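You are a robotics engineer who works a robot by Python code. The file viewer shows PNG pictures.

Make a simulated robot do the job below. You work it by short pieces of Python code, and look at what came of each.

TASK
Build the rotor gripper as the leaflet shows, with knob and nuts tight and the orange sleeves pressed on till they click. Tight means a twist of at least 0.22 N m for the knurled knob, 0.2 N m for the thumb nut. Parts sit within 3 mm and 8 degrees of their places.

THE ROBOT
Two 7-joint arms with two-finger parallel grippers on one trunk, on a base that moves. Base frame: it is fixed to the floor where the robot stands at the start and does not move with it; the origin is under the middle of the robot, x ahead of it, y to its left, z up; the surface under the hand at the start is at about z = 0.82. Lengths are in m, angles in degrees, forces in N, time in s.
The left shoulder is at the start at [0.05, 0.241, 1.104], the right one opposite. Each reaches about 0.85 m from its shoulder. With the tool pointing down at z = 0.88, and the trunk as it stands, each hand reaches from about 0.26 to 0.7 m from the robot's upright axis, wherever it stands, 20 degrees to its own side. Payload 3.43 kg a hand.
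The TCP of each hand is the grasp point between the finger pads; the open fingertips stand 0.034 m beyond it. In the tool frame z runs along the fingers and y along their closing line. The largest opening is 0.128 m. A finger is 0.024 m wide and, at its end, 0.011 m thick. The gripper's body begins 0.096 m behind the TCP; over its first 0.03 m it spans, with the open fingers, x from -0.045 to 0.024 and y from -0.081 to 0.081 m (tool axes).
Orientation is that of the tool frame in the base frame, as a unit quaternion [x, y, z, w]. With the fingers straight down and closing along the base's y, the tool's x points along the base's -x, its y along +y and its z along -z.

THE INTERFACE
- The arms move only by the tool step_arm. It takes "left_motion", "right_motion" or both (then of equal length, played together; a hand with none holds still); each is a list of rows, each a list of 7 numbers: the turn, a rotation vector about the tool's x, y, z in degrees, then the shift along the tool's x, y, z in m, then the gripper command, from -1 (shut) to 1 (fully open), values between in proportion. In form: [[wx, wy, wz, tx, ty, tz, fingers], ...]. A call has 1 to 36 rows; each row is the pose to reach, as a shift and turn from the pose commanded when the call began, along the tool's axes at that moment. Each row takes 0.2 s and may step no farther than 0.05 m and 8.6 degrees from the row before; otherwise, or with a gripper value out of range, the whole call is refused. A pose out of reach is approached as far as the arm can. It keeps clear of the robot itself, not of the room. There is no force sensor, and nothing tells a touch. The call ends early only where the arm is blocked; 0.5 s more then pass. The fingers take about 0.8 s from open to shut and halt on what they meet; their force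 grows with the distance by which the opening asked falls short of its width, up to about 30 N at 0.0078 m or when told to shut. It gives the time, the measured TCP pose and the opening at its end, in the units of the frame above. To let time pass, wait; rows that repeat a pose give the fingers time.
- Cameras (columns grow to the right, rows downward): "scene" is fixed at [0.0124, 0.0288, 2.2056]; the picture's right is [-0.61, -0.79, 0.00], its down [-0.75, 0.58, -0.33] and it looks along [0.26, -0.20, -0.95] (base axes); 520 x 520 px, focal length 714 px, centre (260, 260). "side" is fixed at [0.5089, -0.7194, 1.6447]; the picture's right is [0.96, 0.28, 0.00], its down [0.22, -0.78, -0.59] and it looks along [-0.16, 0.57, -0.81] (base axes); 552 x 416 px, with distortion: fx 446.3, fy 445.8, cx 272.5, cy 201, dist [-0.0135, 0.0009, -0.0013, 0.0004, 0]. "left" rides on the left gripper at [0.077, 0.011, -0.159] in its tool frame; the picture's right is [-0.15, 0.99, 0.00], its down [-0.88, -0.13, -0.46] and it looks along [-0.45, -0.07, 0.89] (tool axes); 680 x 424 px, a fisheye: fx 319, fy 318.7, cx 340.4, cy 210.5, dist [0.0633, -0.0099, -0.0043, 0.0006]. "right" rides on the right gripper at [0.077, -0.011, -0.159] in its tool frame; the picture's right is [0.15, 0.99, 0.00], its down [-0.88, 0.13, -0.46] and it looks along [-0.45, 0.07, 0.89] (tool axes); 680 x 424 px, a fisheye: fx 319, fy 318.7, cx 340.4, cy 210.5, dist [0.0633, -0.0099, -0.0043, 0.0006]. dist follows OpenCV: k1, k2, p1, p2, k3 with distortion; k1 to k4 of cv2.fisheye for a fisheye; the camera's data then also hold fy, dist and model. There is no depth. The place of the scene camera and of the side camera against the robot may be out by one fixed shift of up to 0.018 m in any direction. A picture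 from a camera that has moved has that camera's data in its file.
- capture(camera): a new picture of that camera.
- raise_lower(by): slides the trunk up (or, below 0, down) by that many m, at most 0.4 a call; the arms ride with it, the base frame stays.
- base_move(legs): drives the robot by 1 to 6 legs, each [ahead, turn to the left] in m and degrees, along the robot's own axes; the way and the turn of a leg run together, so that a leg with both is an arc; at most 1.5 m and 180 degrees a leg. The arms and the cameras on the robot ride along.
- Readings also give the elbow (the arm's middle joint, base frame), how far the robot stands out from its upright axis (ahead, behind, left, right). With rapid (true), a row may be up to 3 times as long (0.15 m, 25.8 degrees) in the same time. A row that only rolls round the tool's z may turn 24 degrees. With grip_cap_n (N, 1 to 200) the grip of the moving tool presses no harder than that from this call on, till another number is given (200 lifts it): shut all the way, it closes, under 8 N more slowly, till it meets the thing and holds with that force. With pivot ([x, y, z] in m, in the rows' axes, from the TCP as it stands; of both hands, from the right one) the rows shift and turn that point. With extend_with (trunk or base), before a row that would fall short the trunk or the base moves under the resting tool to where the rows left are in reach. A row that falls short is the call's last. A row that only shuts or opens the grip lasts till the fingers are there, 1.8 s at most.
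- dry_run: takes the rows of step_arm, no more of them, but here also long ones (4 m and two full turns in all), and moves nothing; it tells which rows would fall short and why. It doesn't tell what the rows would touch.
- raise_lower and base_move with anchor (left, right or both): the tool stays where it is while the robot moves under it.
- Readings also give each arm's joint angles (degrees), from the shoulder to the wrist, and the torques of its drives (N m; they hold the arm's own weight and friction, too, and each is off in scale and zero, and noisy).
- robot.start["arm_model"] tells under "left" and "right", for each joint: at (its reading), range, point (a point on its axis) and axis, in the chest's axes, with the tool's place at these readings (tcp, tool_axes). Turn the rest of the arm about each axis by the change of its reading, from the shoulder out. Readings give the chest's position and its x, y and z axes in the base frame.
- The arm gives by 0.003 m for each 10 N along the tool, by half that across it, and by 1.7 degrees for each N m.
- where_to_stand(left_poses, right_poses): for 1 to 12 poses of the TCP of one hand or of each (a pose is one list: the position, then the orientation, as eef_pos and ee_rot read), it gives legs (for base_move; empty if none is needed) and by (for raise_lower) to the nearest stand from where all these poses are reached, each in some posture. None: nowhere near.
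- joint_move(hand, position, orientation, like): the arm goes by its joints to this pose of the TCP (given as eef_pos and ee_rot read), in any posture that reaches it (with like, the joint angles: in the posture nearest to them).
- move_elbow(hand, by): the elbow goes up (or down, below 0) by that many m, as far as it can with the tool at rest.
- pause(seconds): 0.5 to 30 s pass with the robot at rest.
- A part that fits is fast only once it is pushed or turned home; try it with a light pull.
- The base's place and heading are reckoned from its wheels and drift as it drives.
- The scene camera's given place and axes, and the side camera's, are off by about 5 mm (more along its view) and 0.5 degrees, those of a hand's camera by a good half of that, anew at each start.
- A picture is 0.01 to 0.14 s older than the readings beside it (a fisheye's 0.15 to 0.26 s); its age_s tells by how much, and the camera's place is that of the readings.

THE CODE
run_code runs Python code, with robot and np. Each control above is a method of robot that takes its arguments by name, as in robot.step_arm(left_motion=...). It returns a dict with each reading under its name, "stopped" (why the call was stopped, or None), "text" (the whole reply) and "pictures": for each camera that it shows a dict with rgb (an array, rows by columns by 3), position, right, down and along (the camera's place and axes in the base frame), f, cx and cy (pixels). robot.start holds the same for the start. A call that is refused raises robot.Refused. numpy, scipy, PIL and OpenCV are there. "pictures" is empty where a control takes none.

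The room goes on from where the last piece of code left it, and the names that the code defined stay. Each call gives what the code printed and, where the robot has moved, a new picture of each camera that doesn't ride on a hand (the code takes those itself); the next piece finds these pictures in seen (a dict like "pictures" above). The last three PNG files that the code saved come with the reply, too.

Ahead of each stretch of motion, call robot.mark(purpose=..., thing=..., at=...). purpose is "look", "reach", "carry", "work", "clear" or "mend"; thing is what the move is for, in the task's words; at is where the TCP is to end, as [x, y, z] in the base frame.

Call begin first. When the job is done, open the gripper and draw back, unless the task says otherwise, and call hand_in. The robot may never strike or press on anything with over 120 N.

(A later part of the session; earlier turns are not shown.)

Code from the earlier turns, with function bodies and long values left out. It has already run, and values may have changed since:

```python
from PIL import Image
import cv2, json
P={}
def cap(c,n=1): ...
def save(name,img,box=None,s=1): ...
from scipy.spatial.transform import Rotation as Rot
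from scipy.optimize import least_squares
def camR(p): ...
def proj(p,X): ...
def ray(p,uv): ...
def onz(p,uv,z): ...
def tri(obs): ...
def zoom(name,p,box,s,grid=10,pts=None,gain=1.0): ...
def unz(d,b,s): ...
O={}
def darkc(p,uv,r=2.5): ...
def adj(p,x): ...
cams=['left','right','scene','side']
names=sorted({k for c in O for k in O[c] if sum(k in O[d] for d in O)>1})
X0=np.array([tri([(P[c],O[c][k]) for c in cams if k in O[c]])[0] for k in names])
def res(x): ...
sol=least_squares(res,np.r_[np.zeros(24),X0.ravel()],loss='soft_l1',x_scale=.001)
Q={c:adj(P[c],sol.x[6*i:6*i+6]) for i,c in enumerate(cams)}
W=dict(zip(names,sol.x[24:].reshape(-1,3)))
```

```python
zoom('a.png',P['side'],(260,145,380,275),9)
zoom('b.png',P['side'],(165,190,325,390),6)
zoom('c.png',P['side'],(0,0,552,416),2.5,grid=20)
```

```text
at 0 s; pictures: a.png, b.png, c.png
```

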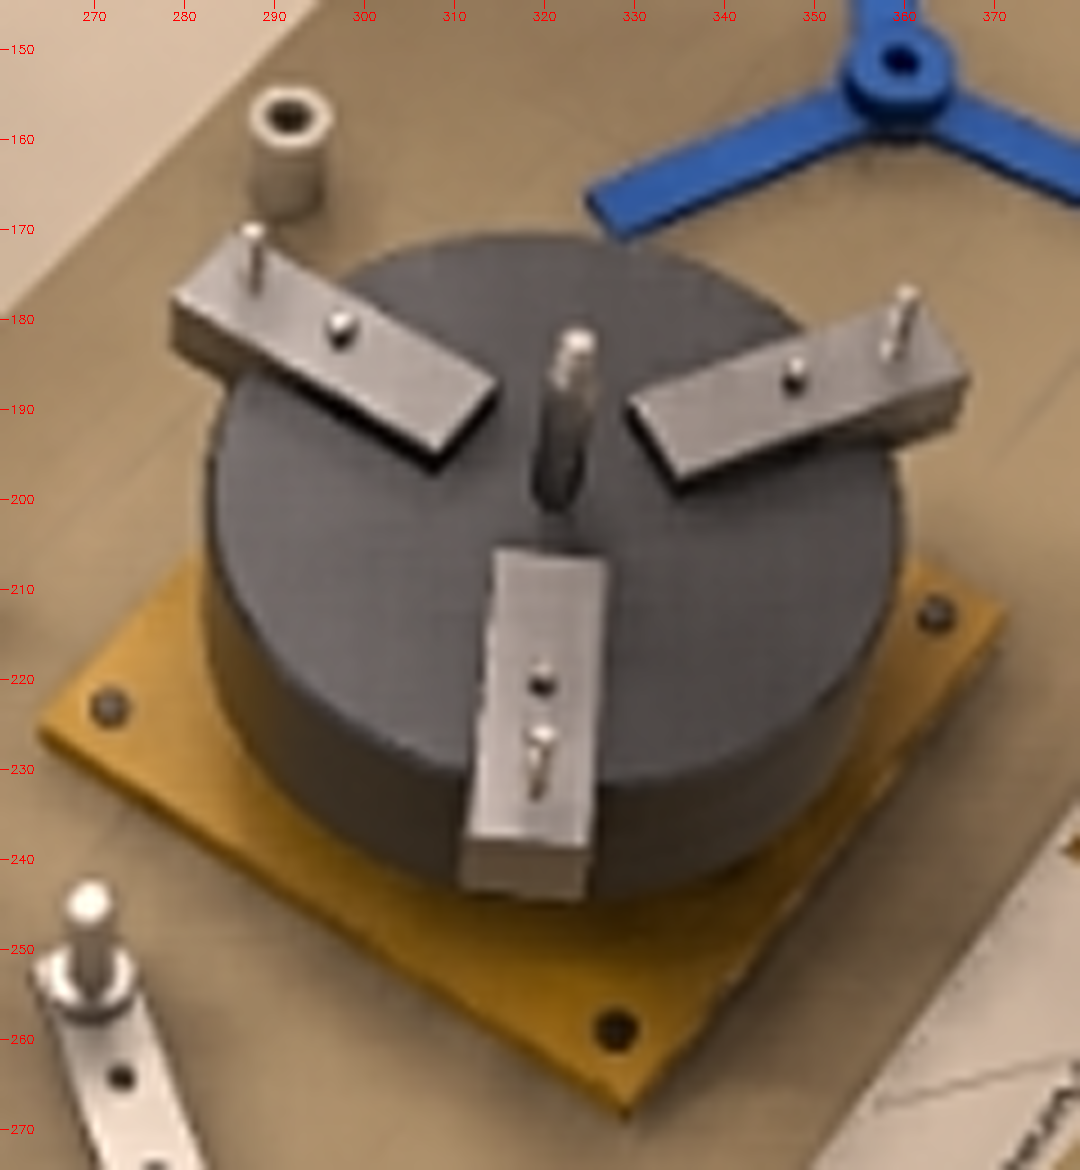

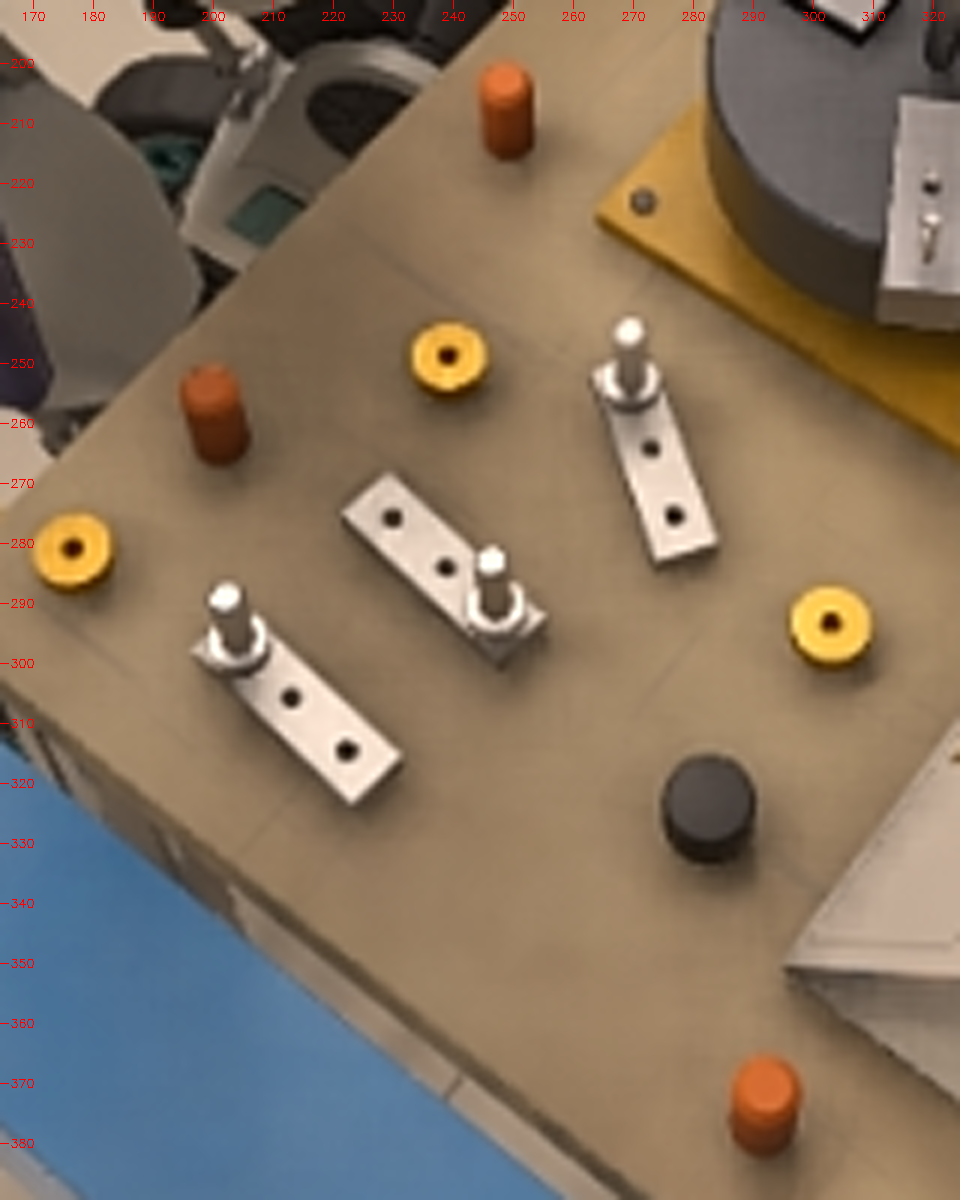

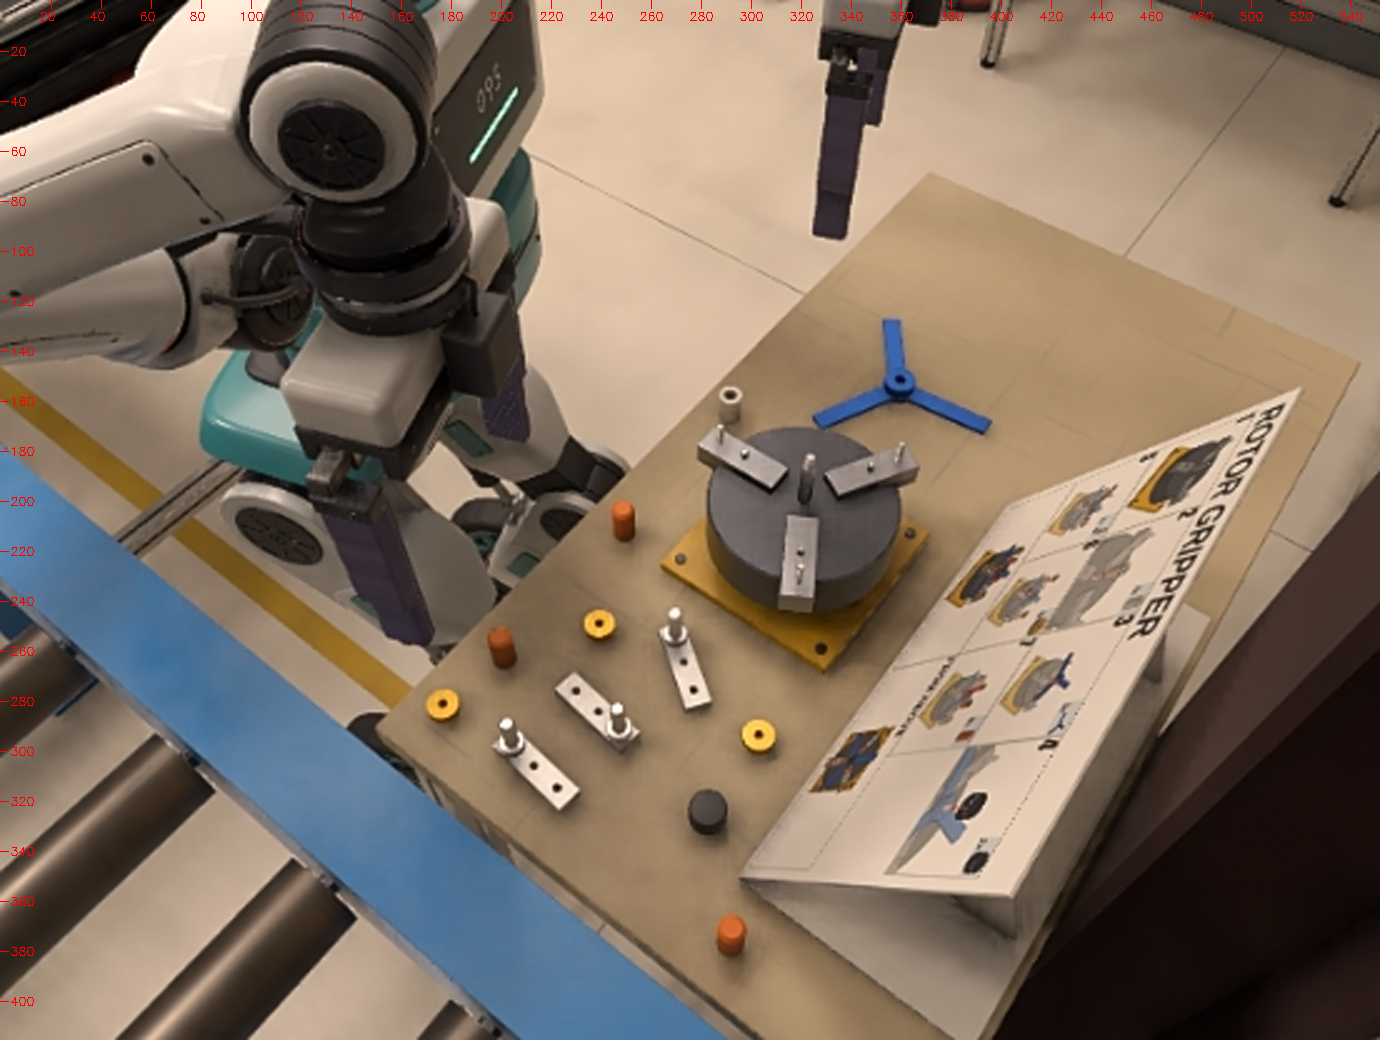

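```python
def U(xy,b,s): return np.array([b[0]+(xy[0]+.5)/s-.5,b[1]+(xy[1]+.5)/s-.5])
Z=(0,0)
T={'lBR':[('side',U((740,878),Z,2.5)),('scene',U((1235,698),(60,30),5)),('left',U((228,858),(60,10),5)),('right',U((198,670),(250,40),4))],
'lTR':[('side',U((1012,895),Z,2.5)),('scene',U((1160,38),(60,30),5))],
'lTL':[('side',U((1301,388),Z,2.5)),('scene',U((47,315),(60,30),5))],
'lBL':[('side',U((1008,505),Z,2.5)),('left',U((648,453),Z,2))],
'tNL':[('side',U((930,172),Z,2.5)),('left',U((1152,240),Z,2)),('right',U((1266,508),Z,2))],
'tNR':[('side',U((375,728),Z,2.5)),('left',U((153,23),Z,2)),('right',U((694,55),Z,2)),('scene',U((1235,798),(140,130),5))],
'cst':[('side',U((577,342),(260,145),9)),('scene',U((292,517),(140,130),5)),('left',U((755,782),(60,10),5))],
's1t':[('side',U((252,231),(260,145),9)),('left',U((826,410),(60,10),5)),('scene',U((356,745),(140,130),5))],
's2t':[('side',U((541,735),(260,145),9)),('left',U((532,845),(60,10),5)),('scene',U((454,388),(140,130),5))],
's3t':[('side',U((906,295),(260,145),9)),('left',U((1060,950),(60,10),5))],
'c1a':[('side',U((497,381),(260,145),9)),('left',U((877,645),(60,10),5)),('scene',U((286,622),(140,130),5))],
'c1b':[('side',U((438,455),(260,145),9)),('left',U((779,628),(60,10),5)),('scene',U((348,604),(140,130),5))],
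'c2a':[('side',U((496,549),(260,145),9)),('left',U((722,706),(60,10),5)),('scene',U((369,533),(140,130),5))],
'c3a':[('side',U((629,402),(260,145),9)),('left',U((917,747),(60,10),5)),('scene',U((234,572),(140,130),5))],
'c3b':[('side',U((679,478),(260,145),9)),('left',U((862,815),(60,10),5)),('scene',U((250,511),(140,130),5))],
}
for k,v in T.items():
    X,e=tri([(Q[c],uv) for c,uv in v]); W[k]=X; print(k,X,[x.tolist() for x in e])
zoom('a.png',P['left'],(300,40,460,215),6)
zoom('b.png',P['side'],(315,120,405,185),10)
```

```text
lBR [ 0.4814 -0.4579  0.8274] [[-0.2, -0.3], [-0.3, -0.6], [0.2, -0.6], [-0.3, -0.1]]
lTR [ 0.6211 -0.5123  1.0874] [[-0.2, 0.0], [-0.1, -0.1]]
lTL [ 0.7729 -0.1197  1.087 ] [[0.0, -0.0], [0.0, 0.0]]
lBL [ 0.633  -0.065   0.8274] [[-0.1, 0.0], [0.0, 0.1]]
tNL [0.4945 0.4029 0.8174] [[-0.1, 0.4], [-0.2, 1.0], [0.7, -0.4]]
tNR [ 0.1732 -0.4199  0.8199] [[0.4, -0.3], [-0.2, 0.6], [-0.5, -0.8], [-0.2, 0.4]]
cst [ 0.458  -0.166   0.9586] [[-0.2, -0.0], [-0.1, -0.4], [0.2, -0.4]]
s1t [ 0.3781 -0.135   0.934 ] [[0.1, 0.1], [-0.1, -0.8], [-0.2, -0.3]]
s2t [ 0.4713 -0.2507  0.9324] [[0.0, 0.1], [-0.4, 0.2], [-0.2, 0.3]]
s3t [ 0.5251 -0.1107  0.932 ] [[-0.4, 0.1], [0.3, 0.5]]
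c1a [ 0.4402 -0.1453  0.9126] [[0.3, 0.1], [-0.6, -0.6], [-0.3, 0.0]]
c1b [ 0.4315 -0.1696  0.9125] [[0.0, -0.0], [0.2, -0.2], [0.1, -0.2]]
c2a [ 0.4496 -0.1923  0.9128] [[-0.2, 0.1], [-0.2, 0.5], [-0.2, 0.3]]
c3a [ 0.4699 -0.1419  0.9111] [[-0.1, 0.1], [-0.1, -0.2], [-0.3, -0.1]]
c3b [ 0.4855 -0.1614  0.913 ] [[-0.0, 0.0], [-0.1, -0.0], [-0.1, 0.0]]
at 0 s; pictures: a.png, b.png
```

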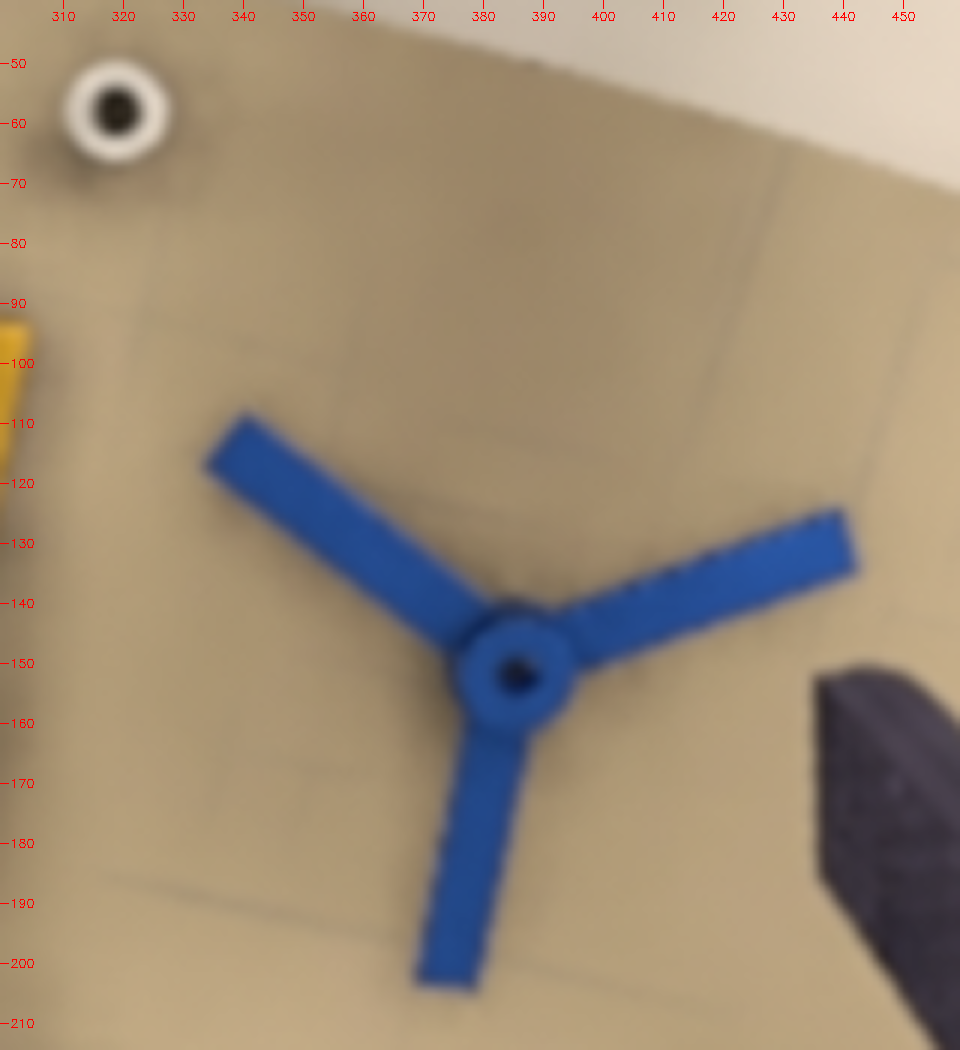

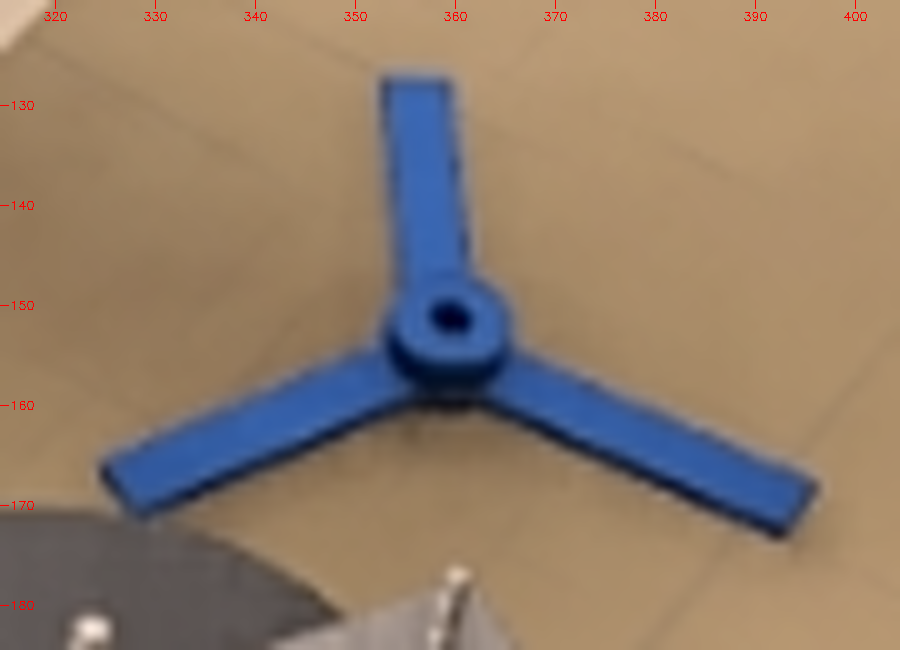

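```python
def circ(c,r,z=None,n=48,a0=0,a1=360):
    a=np.radians(np.linspace(a0,a1,n)); 
    return np.stack([c[0]+r*np.cos(a),c[1]+r*np.sin(a),np.full(n,c[2] if z is None else z)],1)
def view(p,cen,half,s,curves=(),gain=1.,gamma=1.):
    uv=proj(p,cen)[0]; 
    M=np.array([[s,0,half*s-uv[0]*s],[0,s,half*s-uv[1]*s]],float)
    src=p['f32'] if 'f32' in p else p['rgb'].astype(np.float32)
    img=cv2.warpAffine(src,M,(int(2*half*s),int(2*half*s)),flags=cv2.INTER_CUBIC)
    img=(255*np.clip(img*gain/255,0,1)**gamma).astype(np.uint8).copy()
    for C in curves:
        q=(proj(p,C)-uv)*s+half*s
        for x,y in q: cv2.circle(img,(int(round(x)),int(round(y))),1,(0,255,0),-1)
    return img
def grid(name,ims,nc):
    h=max(i.shape[0] for i in ims);w=max(i.shape[1] for i in ims)
    nr=(len(ims)+nc-1)//nc; G=np.zeros((nr*h,nc*w,3),np.uint8)
    for k,i in enumerate(ims): G[k//nc*h:k//nc*h+i.shape[0],k%nc*w:k%nc*w+i.shape[1]]=i
    Image.fromarray(G).save(name)
zt=.824
ims=[]
for k,r in [('sp',.012),('S2',.009),('kn',.015),('nB',.014)]:
    for c in ['side','left','right','scene']:
        ims.append(view(Q[c],W[k]-[0,0,.01],16,10,[circ(W[k],r,n=25),circ(W[k],r,zt,n=25)],gamma=.8))
grid('a.png',ims,4)
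ims=[]
for k,r in [('ro',.015)]:
    for c in ['side','left','right','scene']:
        ims.append(view(Q[c],W[k]-[0,0,.01],16,10,[circ(W[k],r,n=25),circ(W[k],r,zt,n=25)],gamma=.6))
for k in ['j1','j2','j3']:
    for c in ['side','left','right','scene']:
        ims.append(view(Q[c],W[k+'m'],32,5,[],gamma=.8))
grid('b.png',ims,4)
```

```text
at 0 s; pictures: a.png, b.png
```

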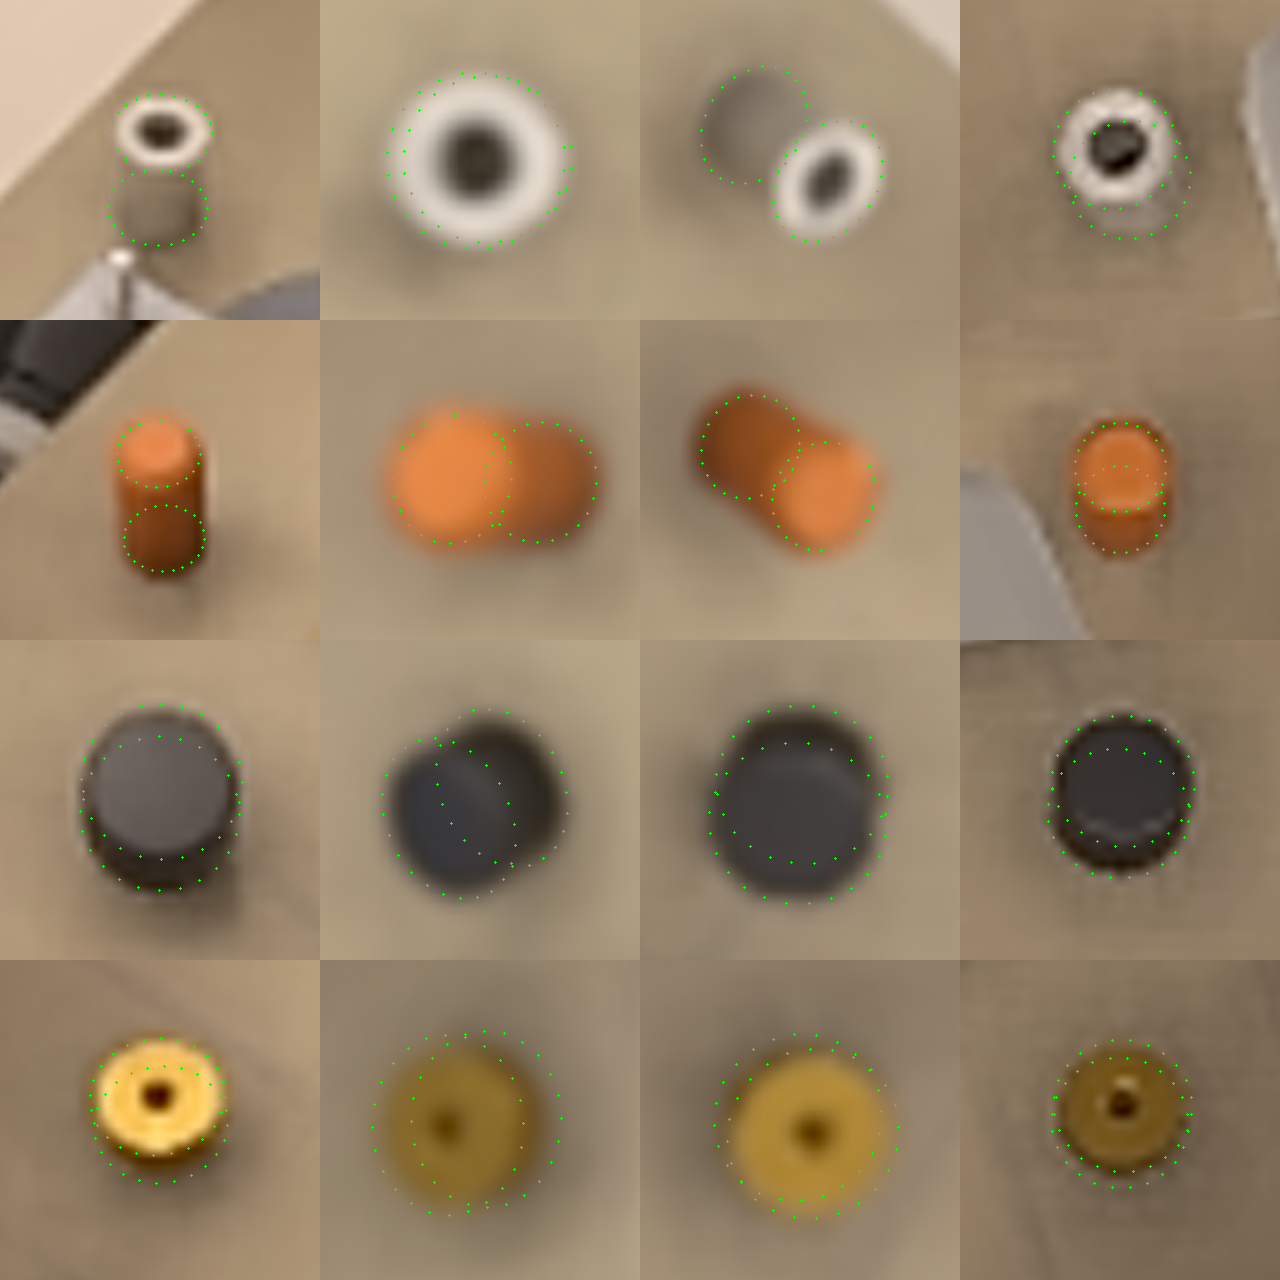

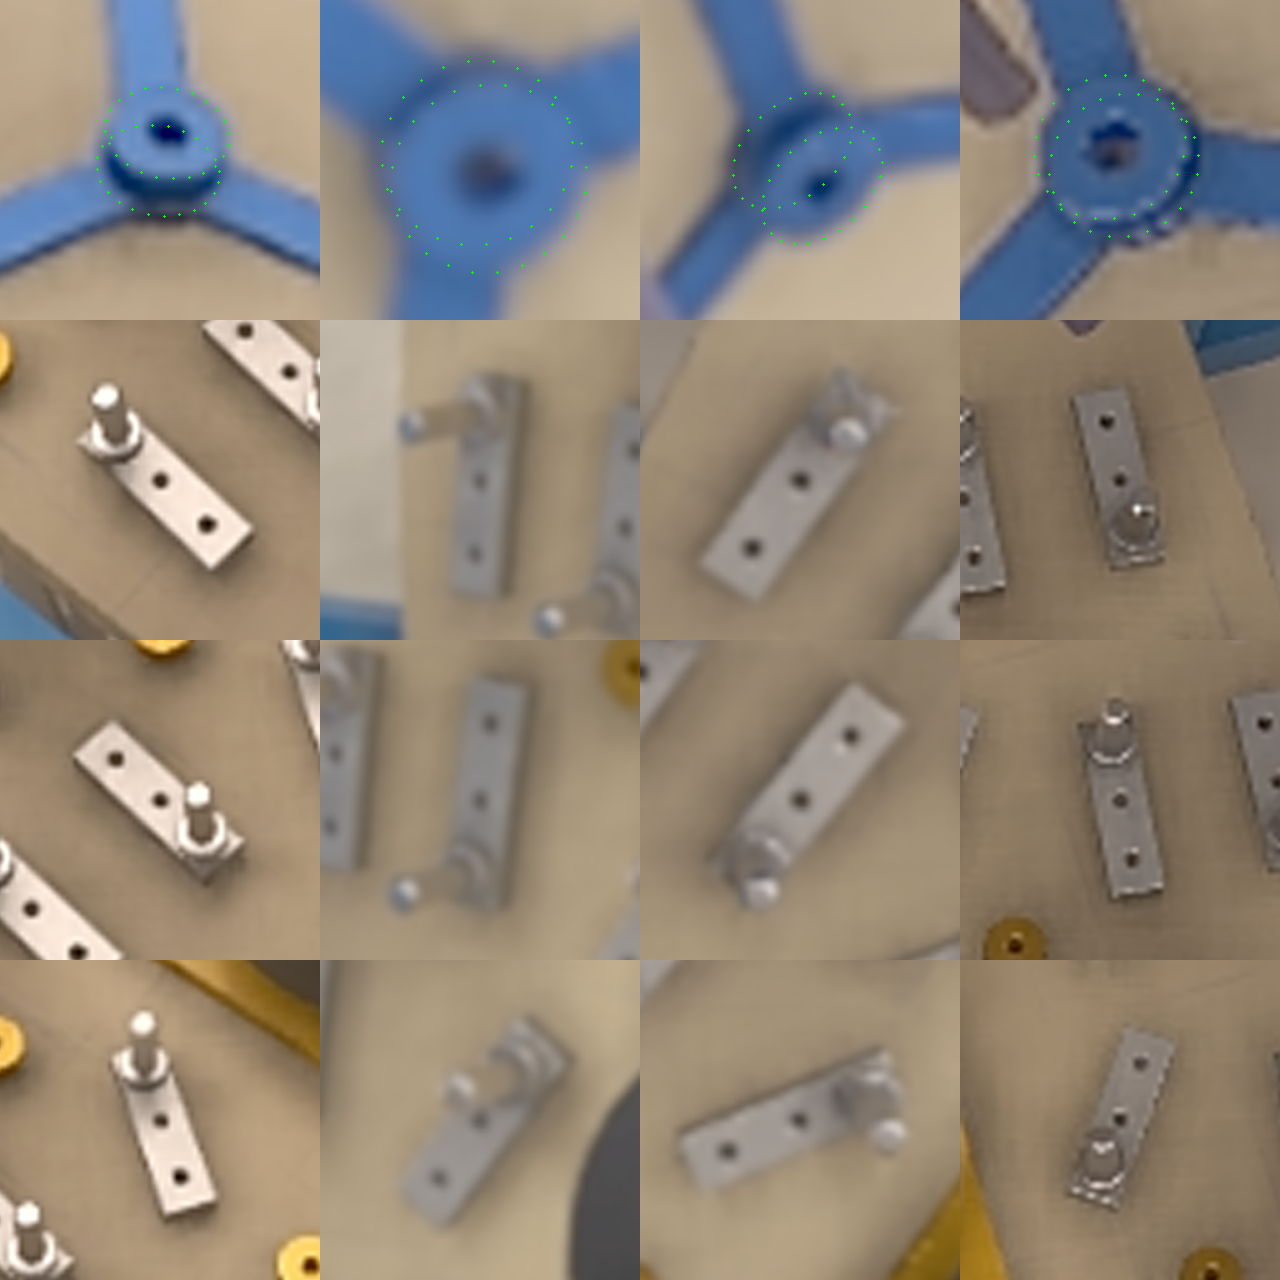

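```python
S=robot.start
def pose(r,h): return np.array(r[h+'_eef_pos'],float),Rot.from_quat(r[h+'_ee_rot']).as_matrix()
r=robot.capture(camera='left'); print(r['text'])
for h in ['left','right']:
    p,R=pose(S,h); c=P[h]
    print(h,R.T@(c['position']-p)); print(R.T@camR(c))
ims=[]
for h in ['left','right']:
    p,R=pose(S,h)
    for sg in (-1,1):
        pts=[]
        for x in (-.012,.012):
            pts+=[[x,sg*.064,z] for z in np.linspace(-.02,.034,20)]
        pts+=[[x,sg*.064,.034] for x in np.linspace(-.012,.012,10)]
        pts+=[[.012,sg*y,.034] for y in np.linspace(.064,.075,6)]
        C=np.array(pts)@R.T+p
        ims.append(view(P[h],p+R@np.array([0,sg*.066,.02]),45,7,[C],gamma=.6))
grid('a.png',ims,2)
for uv in [(337,112.5),(441,130),(374,204)]:
    X=onz(Q['left'],uv,.828); d=X-W['ro']; print(X,np.hypot(*d[:2]),np.degrees(np.arctan2(d[1],d[0])))
```

```text
taken
left [ 0.0778  0.0112 -0.159 ]
[[-0.1451 -0.8807 -0.4509]
 [ 0.9894 -0.1286 -0.0674]
 [ 0.0013 -0.4559  0.89  ]]
right [ 0.0765 -0.0113 -0.1594]
[[ 0.1484 -0.881  -0.4492]
 [ 0.9889  0.133   0.0659]
 [ 0.0017 -0.4541  0.891 ]]
[ 0.4445 -0.0142  0.828 ] 0.09455336067688459 -136.6649609917399
[0.4903 0.1407 0.828 ] 0.09283675258465533 104.32352627308602
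[0.6024 0.0245 0.828 ] 0.09286023612195635 -16.390799215829862
at 0 s; pictures: a.png
```

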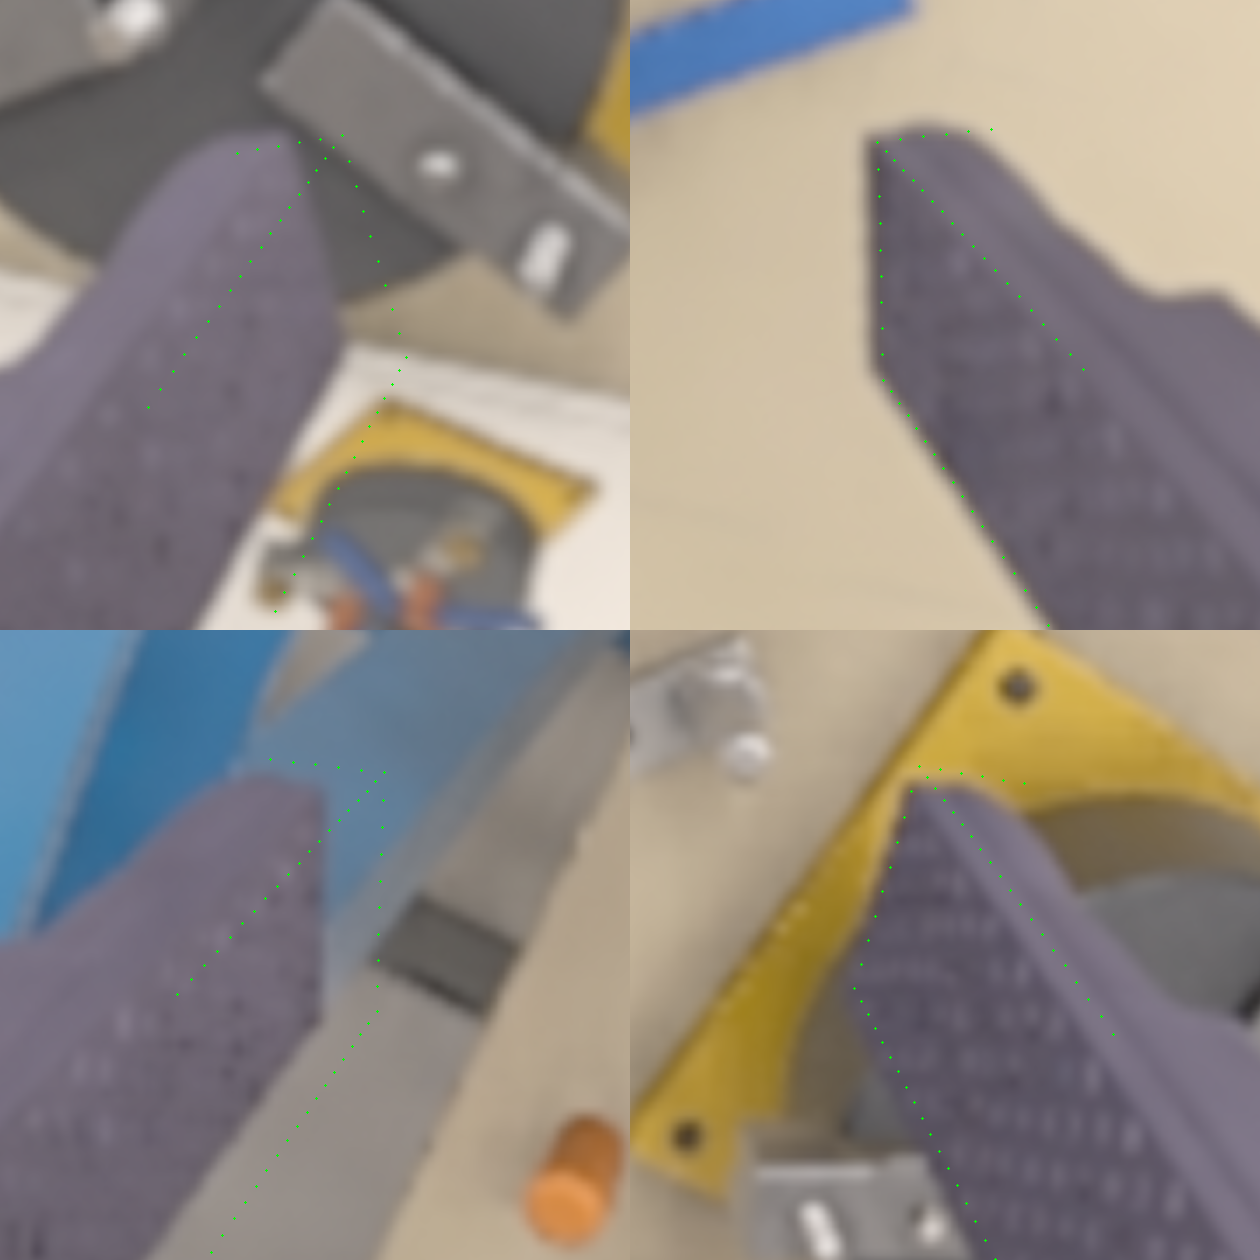

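```python
R0=np.diag([-1.,1,-1])
def RY(yaw): return Rot.from_euler('z',yaw,degrees=True).as_matrix()@R0
def yawof(R): return np.degrees(np.arctan2(-R[1,0],-R[0,0]))
MP={'left':np.array([.077,.011,-.159]),'right':np.array([.077,-.011,-.159])}
MR={'right':R0.T@camR(P['right'])}
MR['left']=np.diag([1,-1,1])@MR['right']@np.diag([-1,1,1])
def toolpose(p,h):
    R=camR(p)@MR[h].T; return p['position']-R@MP[h],R
CMD={h:dict(p=toolpose(P[h],h)[0].copy(),R=R0.copy(),yaw=0.,op=.128) for h in ('left','right')}
def g(op): return float(np.clip(op/.064-1,-1,1))
def rows_from(h,poses):
    c=CMD[h]; rows=[]
    for p,yaw,op in poses:
        R=RY(yaw)
        w=Rot.from_matrix(c['R'].T@R).as_rotvec(degrees=True)
        d=yaw-c['yaw']
        if abs(d)>170: w=np.array([0,0,-d])
        rows.append([float(v) for v in w]+[float(v) for v in c['R'].T@(np.array(p)-c['p'])]+[g(op)])
    return rows
def path(h,wps,v=.035,w=7.5,blend=.03,nmin=2):
    # wps: (p,yaw,op); rounded corners, eased ends
    c=CMD[h]; K=[np.r_[c['p'],c['yaw'],c['op']]]+[np.r_[p,y,o] for p,y,o in wps]
    K=np.array(K); L=[max(np.linalg.norm(d[:3])/v,abs(d[3])/w,1e-3) for d in np.diff(K,axis=0)]
    s=np.r_[0,np.cumsum(L)]; ds=.02; ss=np.arange(0,s[-1]+ds,ds)
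    Y=np.stack([np.interp(ss,s,K[:,i]) for i in range(5)],1)
    n=int(blend/v/ds/2)
    if len(wps)>1 and n>0 and len(Y)>n+1:
        Yp=np.r_[2*Y[0]-Y[n:0:-1],Y,2*Y[-1]-Y[-2:-n-2:-1]]
        Y=np.stack([np.convolve(Yp[:,i],np.ones(2*n+1)/(2*n+1),'valid') for i in range(5)],1)
    N=max(nmin,int(np.ceil(s[-1]+1.5)))
    vel=np.minimum(1,np.minimum((np.arange(N)+1)/2,(N-np.arange(N))/2.5)); t=np.cumsum(vel)/vel.sum()*s[-1]
    out=[np.array([np.interp(x,ss,Y[:,i]) for i in range(5)]) for x in t]; out[-1]=K[-1]
    return [(o[:3],o[3],o[4]) for o in out]
LOG=[]
def play(h,poses,quiet=False,**kw):
    r=robot.step_arm(**{h+'_motion':rows_from(h,poses)},**kw)
    p,yaw,op=poses[-1]
    CMD[h]=dict(p=np.array(p,float),R=RY(yaw),yaw=float(yaw),op=float(op))
    pm,Rm=pose(r,h); LOG.append((h,dict(CMD[h]),r))
    if not quiet or r['stopped']:
        print('t',r['t'],'stopped',r['stopped'],'meas-cmd mm',np.round((pm-p)*1000,1),'rot',np.round(Rot.from_matrix(Rm@RY(yaw).T).as_rotvec(degrees=True),2),'op',r[h+'_opening'])
        print('  q',r[h+'_joint angles'],'tau',r[h+'_joint torques'],'chest',r['chest position'])
    if r['stopped']: print(r['text'])
    return r
def dry(h,poses):
    r=robot.dry_run(**{h+'_motion':rows_from(h,poses)}); print(r['text']); return r
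PIC={}
def shot(name,h,n=4):
    p=cap(h,n); p['hand']=h; p['cmd']=dict(CMD[h]); PIC[name]=p
    tp,tR=toolpose(p,h)
    print(name,'cam-derived tool - cmd mm',np.round((tp-CMD[h]['p'])*1000,2),'rot',np.round(Rot.from_matrix(tR@CMD[h]['R'].T).as_rotvec(degrees=True),2))
    return p
for h in ('left','right'):
    P[h]['hand']=h; P[h]['cmd']=dict(CMD[h]); PIC[h+'0']=P[h]
PIC['scene0']=P['scene'];PIC['side0']=P['side']
tgt=np.array([W['sp'][0],W['sp'][1]+.002,.925])
ps=path('left',[(tgt,0,.05)])
dry('left',ps+[(np.array([.362,-.026,.865]),0,.05),(np.array([.362,-.026,1.03]),0,.05),(np.array([.458,-.166,1.03]),0,.05),(np.array([.458,-.166,.95]),0,.05)])
robot.mark(purpose='reach',thing='white spacer',at=tgt.tolist())
r=play('left',ps)
p=shot('L1','left')
save('a.png',p['rgb'],s=2)
```

```text
left hand would fall short: row 12, 13 (row 12: the arm would meet the robot's body; short by 0.04 m and 0.0 degrees; no clear posture reaches the last pose from here; it does with the tool turned by [-15.0, 0.0, 0.0] degrees about the base axes; with extend_with the robot looks for a place from which the rows are in reach)
t 2.3 stopped None meas-cmd mm [ 0.7 -1.4  0. ] rot [-0.11 -0.11  0.11] op 0.0501
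  q [111.1, 9.0, -100.7, 102.3, -71.0, 79.0, -90.4] tau [11.86, 2.16, 5.55, -1.07, 0.0, -0.07, 0.05] chest [0.0002, -0.0009, 1.103]
L1 cam-derived tool - cmd mm [ 0.75 -0.92 -0.39] rot [-0.14 -0.14  0.1 ]
at 2 s; pictures: scene, side, a.png
```

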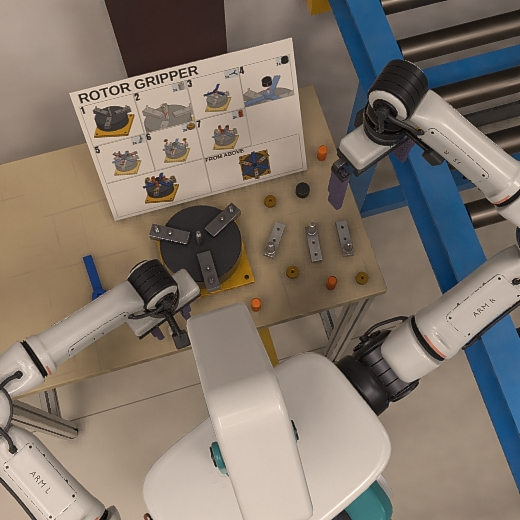

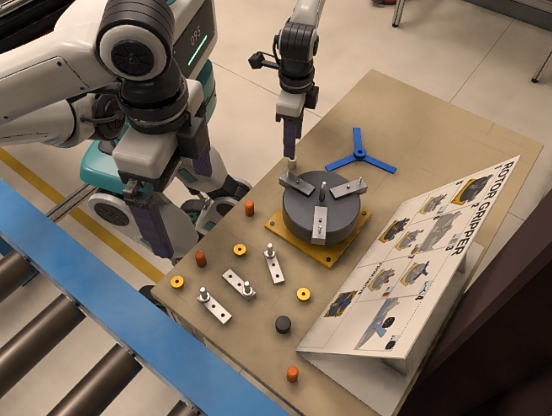

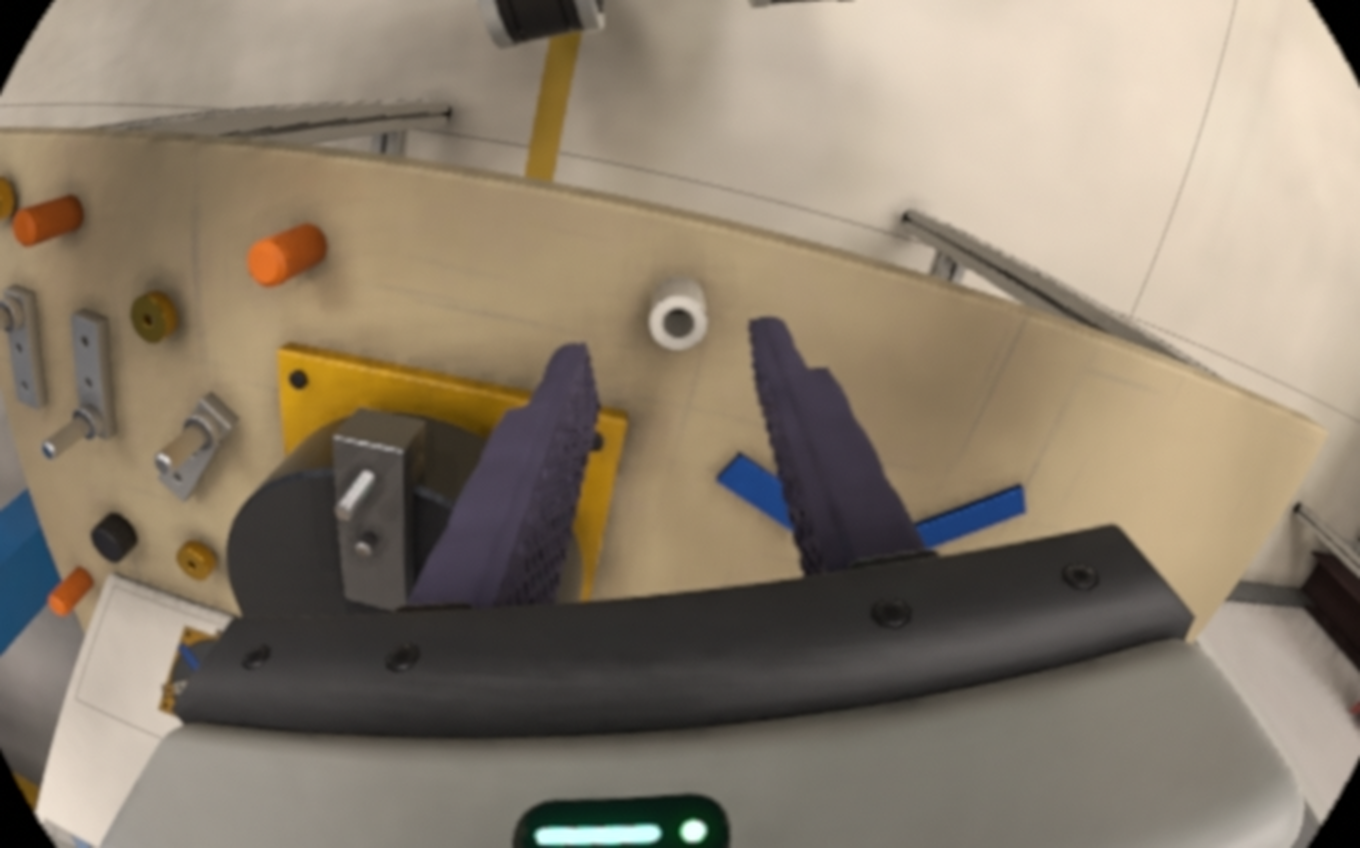

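```python
PIC['scene1']=cap('scene',6); PIC['side1']=cap('side',6)
def ps7(p,yaw): return [float(x) for x in p]+[float(x) for x in Rot.from_matrix(RY(yaw)).as_quat()]
for yaw in (0,-40,45,90):
    for z in (.96,1.03):
        print(yaw,z,end=' '); dry('left',[(np.array([.40,-.05,1.03]),yaw,.05),(np.array([.458,-.166,z]),yaw,.05)])
LP=[ps7((.362,-.026,.865),0),ps7((.513,.051,.865),0),ps7((.458,-.166,1.03),0),ps7((.458,-.166,.95),0)]
RP=[ps7((.458,-.166,.98),0),ps7((.525,-.11,.96),0),ps7((.378,-.135,.96),0),ps7((.485,-.501,.87),-60),ps7((.221,-.392,.86),-20),ps7((.307,-.186,.87),-20),ps7((.525,-.11,1.05),0)]
print(robot.where_to_stand(left_poses=LP)['text'])
print(robot.where_to_stand(right_poses=RP)['text'])
print(robot.where_to_stand(left_poses=LP,right_poses=RP)['text'])
print(robot.where_to_stand(right_poses=LP)['text'])
```

```text
0 0.96 left hand would fall short: row 2 (row 2: the arm would meet the robot's body; short by 0.035 m and 0.0 degrees; no clear posture reaches the last pose from here; it does with the tool turned by [-15.0, 0.0, 0.0] degrees about the base axes; with extend_with the robot looks for a place from which the rows are in reach)
0 1.03 left hand would fall short: row 2 (row 2: the arm would meet the robot's body; short by 0.04 m and 0.0 degrees; no clear posture reaches the last pose from here; it does with the tool turned by [-15.0, 0.0, 0.0] degrees about the base axes; with extend_with the robot looks for a place from which the rows are in reach)
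-40 0.96 left hand would fall short: row 2 (row 2: the arm would meet the robot's body; short by 0.031 m and 0.0 degrees; no clear posture reaches the last pose from here; it does with the base 0.1 m ahead and 0.0 to the left; it does with the tool turned by [-10.0, -11.0, 0.0] degrees about the base axes; with extend_with the robot looks for a place from which the rows are in reach)
-40 1.03 left hand would fall short: row 2 (row 2: the arm would meet the robot's body; short by 0.037 m and 0.0 degrees; no clear posture reaches the last pose from here; it does with the tool turned by [-10.0, -11.0, 0.0] degrees about the base axes; with extend_with the robot looks for a place from which the rows are in reach)
45 0.96 left hand would fall short: row 2 (row 2: the arm would meet the robot's body; short by 0.037 m and 0.0 degrees; no clear posture reaches the last pose from here; it does with the tool turned by [-11.0, -11.0, 0.0] degrees about the base axes; with extend_with the robot looks for a place from which the rows are in reach)
45 1.03 left hand would fall short: row 2 (row 2: the arm would meet the robot's body; short by 0.042 m and 0.0 degrees; no clear posture reaches the last pose from here; it does with the tool turned by [-11.0, -11.0, 0.0] degrees about the base axes; with extend_with the robot looks for a place from which the rows are in reach)
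90 0.96 left hand would fall short: row 2 (row 2: the arm would meet the robot's body; short by 0.045 m and 0.0 degrees; no clear posture reaches the last pose from here; it does with the base 0.1 m ahead and 0.0 to the left; it does with the tool turned by [-11.0, -11.0, 0.0] degrees about the base axes; with extend_with the robot looks for a place from which the rows are in reach)
90 1.03 left hand would fall short: row 2 (row 2: the arm would meet the robot's body; short by 0.049 m and 0.0 degrees; no clear posture reaches the last pose from here; it does with the tool turned by [-11.0, -11.0, 0.0] degrees about the base axes; with extend_with the robot looks for a place from which the rows are in reach)
legs: [[0.0, -45.0], [0.1061, 0.0], [0.0, 45.0]]
by: 0.0
legs: []
by: 0.1
legs: [[0.0, 45.0], [0.1061, 0.0], [0.0, -60.0]]
by: 0.0
legs: [[0.0, -90.0], [-0.15, 0.0], [0.0, 90.0]]
by: 0.0
at 2 s; pictures: scene, side
```

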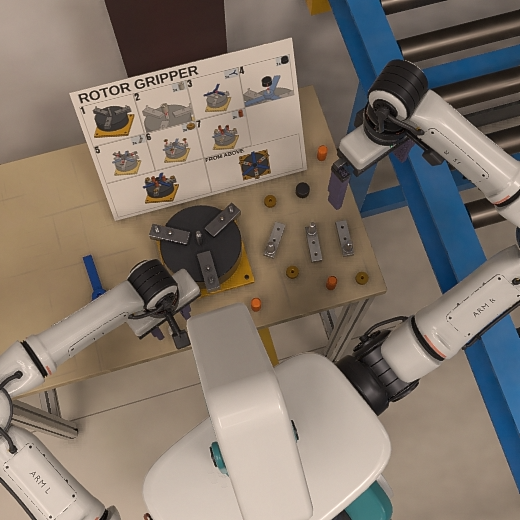

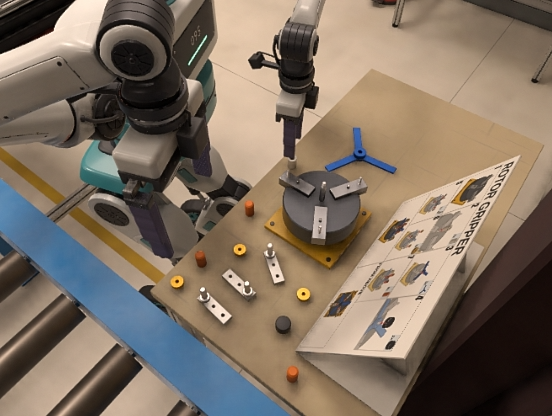

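```python
def rz(p,th):
    return Rot.from_euler('z',th,degrees=True).apply(p)
Ls={'sp':((.362,-.026,.865),0),'ro':((.513,.051,.865),0),'chi':((.458,-.166,1.03),0),'clo':((.458,-.166,.95),0)}
Rs={'c':((.458,-.166,.98),0),'s3':((.525,-.11,.96),0),'s3h':((.525,-.11,1.03),0),'s1':((.378,-.135,.96),0),'s1h':((.378,-.135,1.03),0),'S3':((.485,-.501,.87),-60),'nA':((.221,-.392,.86),-20),'S2':((.307,-.186,.87),-20),'S2h':((.307,-.186,1.0),-20),'kn':((.446,-.418,.86),-20)}
for th in (0,8,12,16):
    print('turn',th)
    for nm,D,key in (('L',Ls,'left_poses'),('R',Rs,'right_poses')):
        for k,(p,y) in D.items():
            t=robot.where_to_stand(**{key:[ps7(rz(p,th),y+th)]})['text'].replace('\n',' ')
            if t.strip()!='legs: [] by: 0.0': print('  ',nm,k,t)
```

```text
turn 0
   L ro legs: [[0.0, -90.0], [0.075, 0.0], [0.0, 90.0]] by: 0.0
   L chi legs: [[0.0, -45.0], [0.1061, 0.0], [0.0, 45.0]] by: 0.1
   L clo legs: [[0.0, -45.0], [0.1061, 0.0], [0.0, 45.0]] by: 0.0
   R s3 legs: [[0.075, 0.0]] by: 0.0
   R s3h legs: [[0.075, 0.0]] by: 0.0
   R s1h legs: [] by: 0.1
   R S3 legs: [[0.075, 0.0]] by: 0.0
turn 8
   L chi legs: [[0.0, -45.0], [0.1061, 0.0], [0.0, 45.0]] by: 0.0
   L clo legs: [[0.0, -45.0], [0.1061, 0.0], [0.0, 45.0]] by: 0.0
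   R s3 legs: [[0.0, 15.0]] by: 0.0
   R s3h legs: [[0.0, 45.0], [0.1061, 0.0], [0.0, -45.0]] by: 0.0
   R s1 legs: [[0.0, -90.0], [-0.075, 0.0], [0.0, 90.0]] by: 0.0
   R s1h legs: [[0.0, -90.0], [-0.075, 0.0], [0.0, 90.0]] by: 0.0
   R S3 legs: [[0.075, 0.0]] by: 0.0
turn 12
   L chi legs: [[0.0, -45.0], [0.1061, 0.0], [0.0, 45.0]] by: 0.0
   L clo legs: [[0.075, 0.0]] by: 0.0
   R s3 legs: [[0.0, 15.0]] by: 0.0
   R s3h legs: [[0.0, 45.0], [0.1061, 0.0], [0.0, -45.0]] by: 0.0
   R s1 legs: [[-0.075, 0.0]] by: 0.0
   R s1h legs: [[-0.075, 0.0]] by: 0.0
   R S3 legs: [[0.075, 0.0]] by: 0.0
   R S2 legs: [[-0.075, 0.0]] by: 0.0
   R S2h legs: [] by: 0.1
turn 16
   L chi legs: [[0.075, 0.0]] by: 0.0
   L clo legs: [[0.075, 0.0]] by: 0.0
   R c legs: [] by: 0.1
   R s3 legs: [[0.0, 45.0], [0.1061, 0.0], [0.0, -45.0]] by: 0.1
   R s3h legs: [[0.0, 45.0], [0.1061, 0.0], [0.0, -45.0]] by: 0.0
   R s1 legs: [[0.0, 15.0]] by: 0.0
   R s1h legs: [[0.0, -45.0], [-0.1061, 0.0], [0.0, 45.0]] by: 0.0
   R S3 legs: [[0.075, 0.0]] by: 0.0
   R S2 legs: [[0.075, 0.0]] by: 0.0
   R S2h legs: [[0.075, 0.0]] by: 0.0
at 2 s; pictures: scene, side
```

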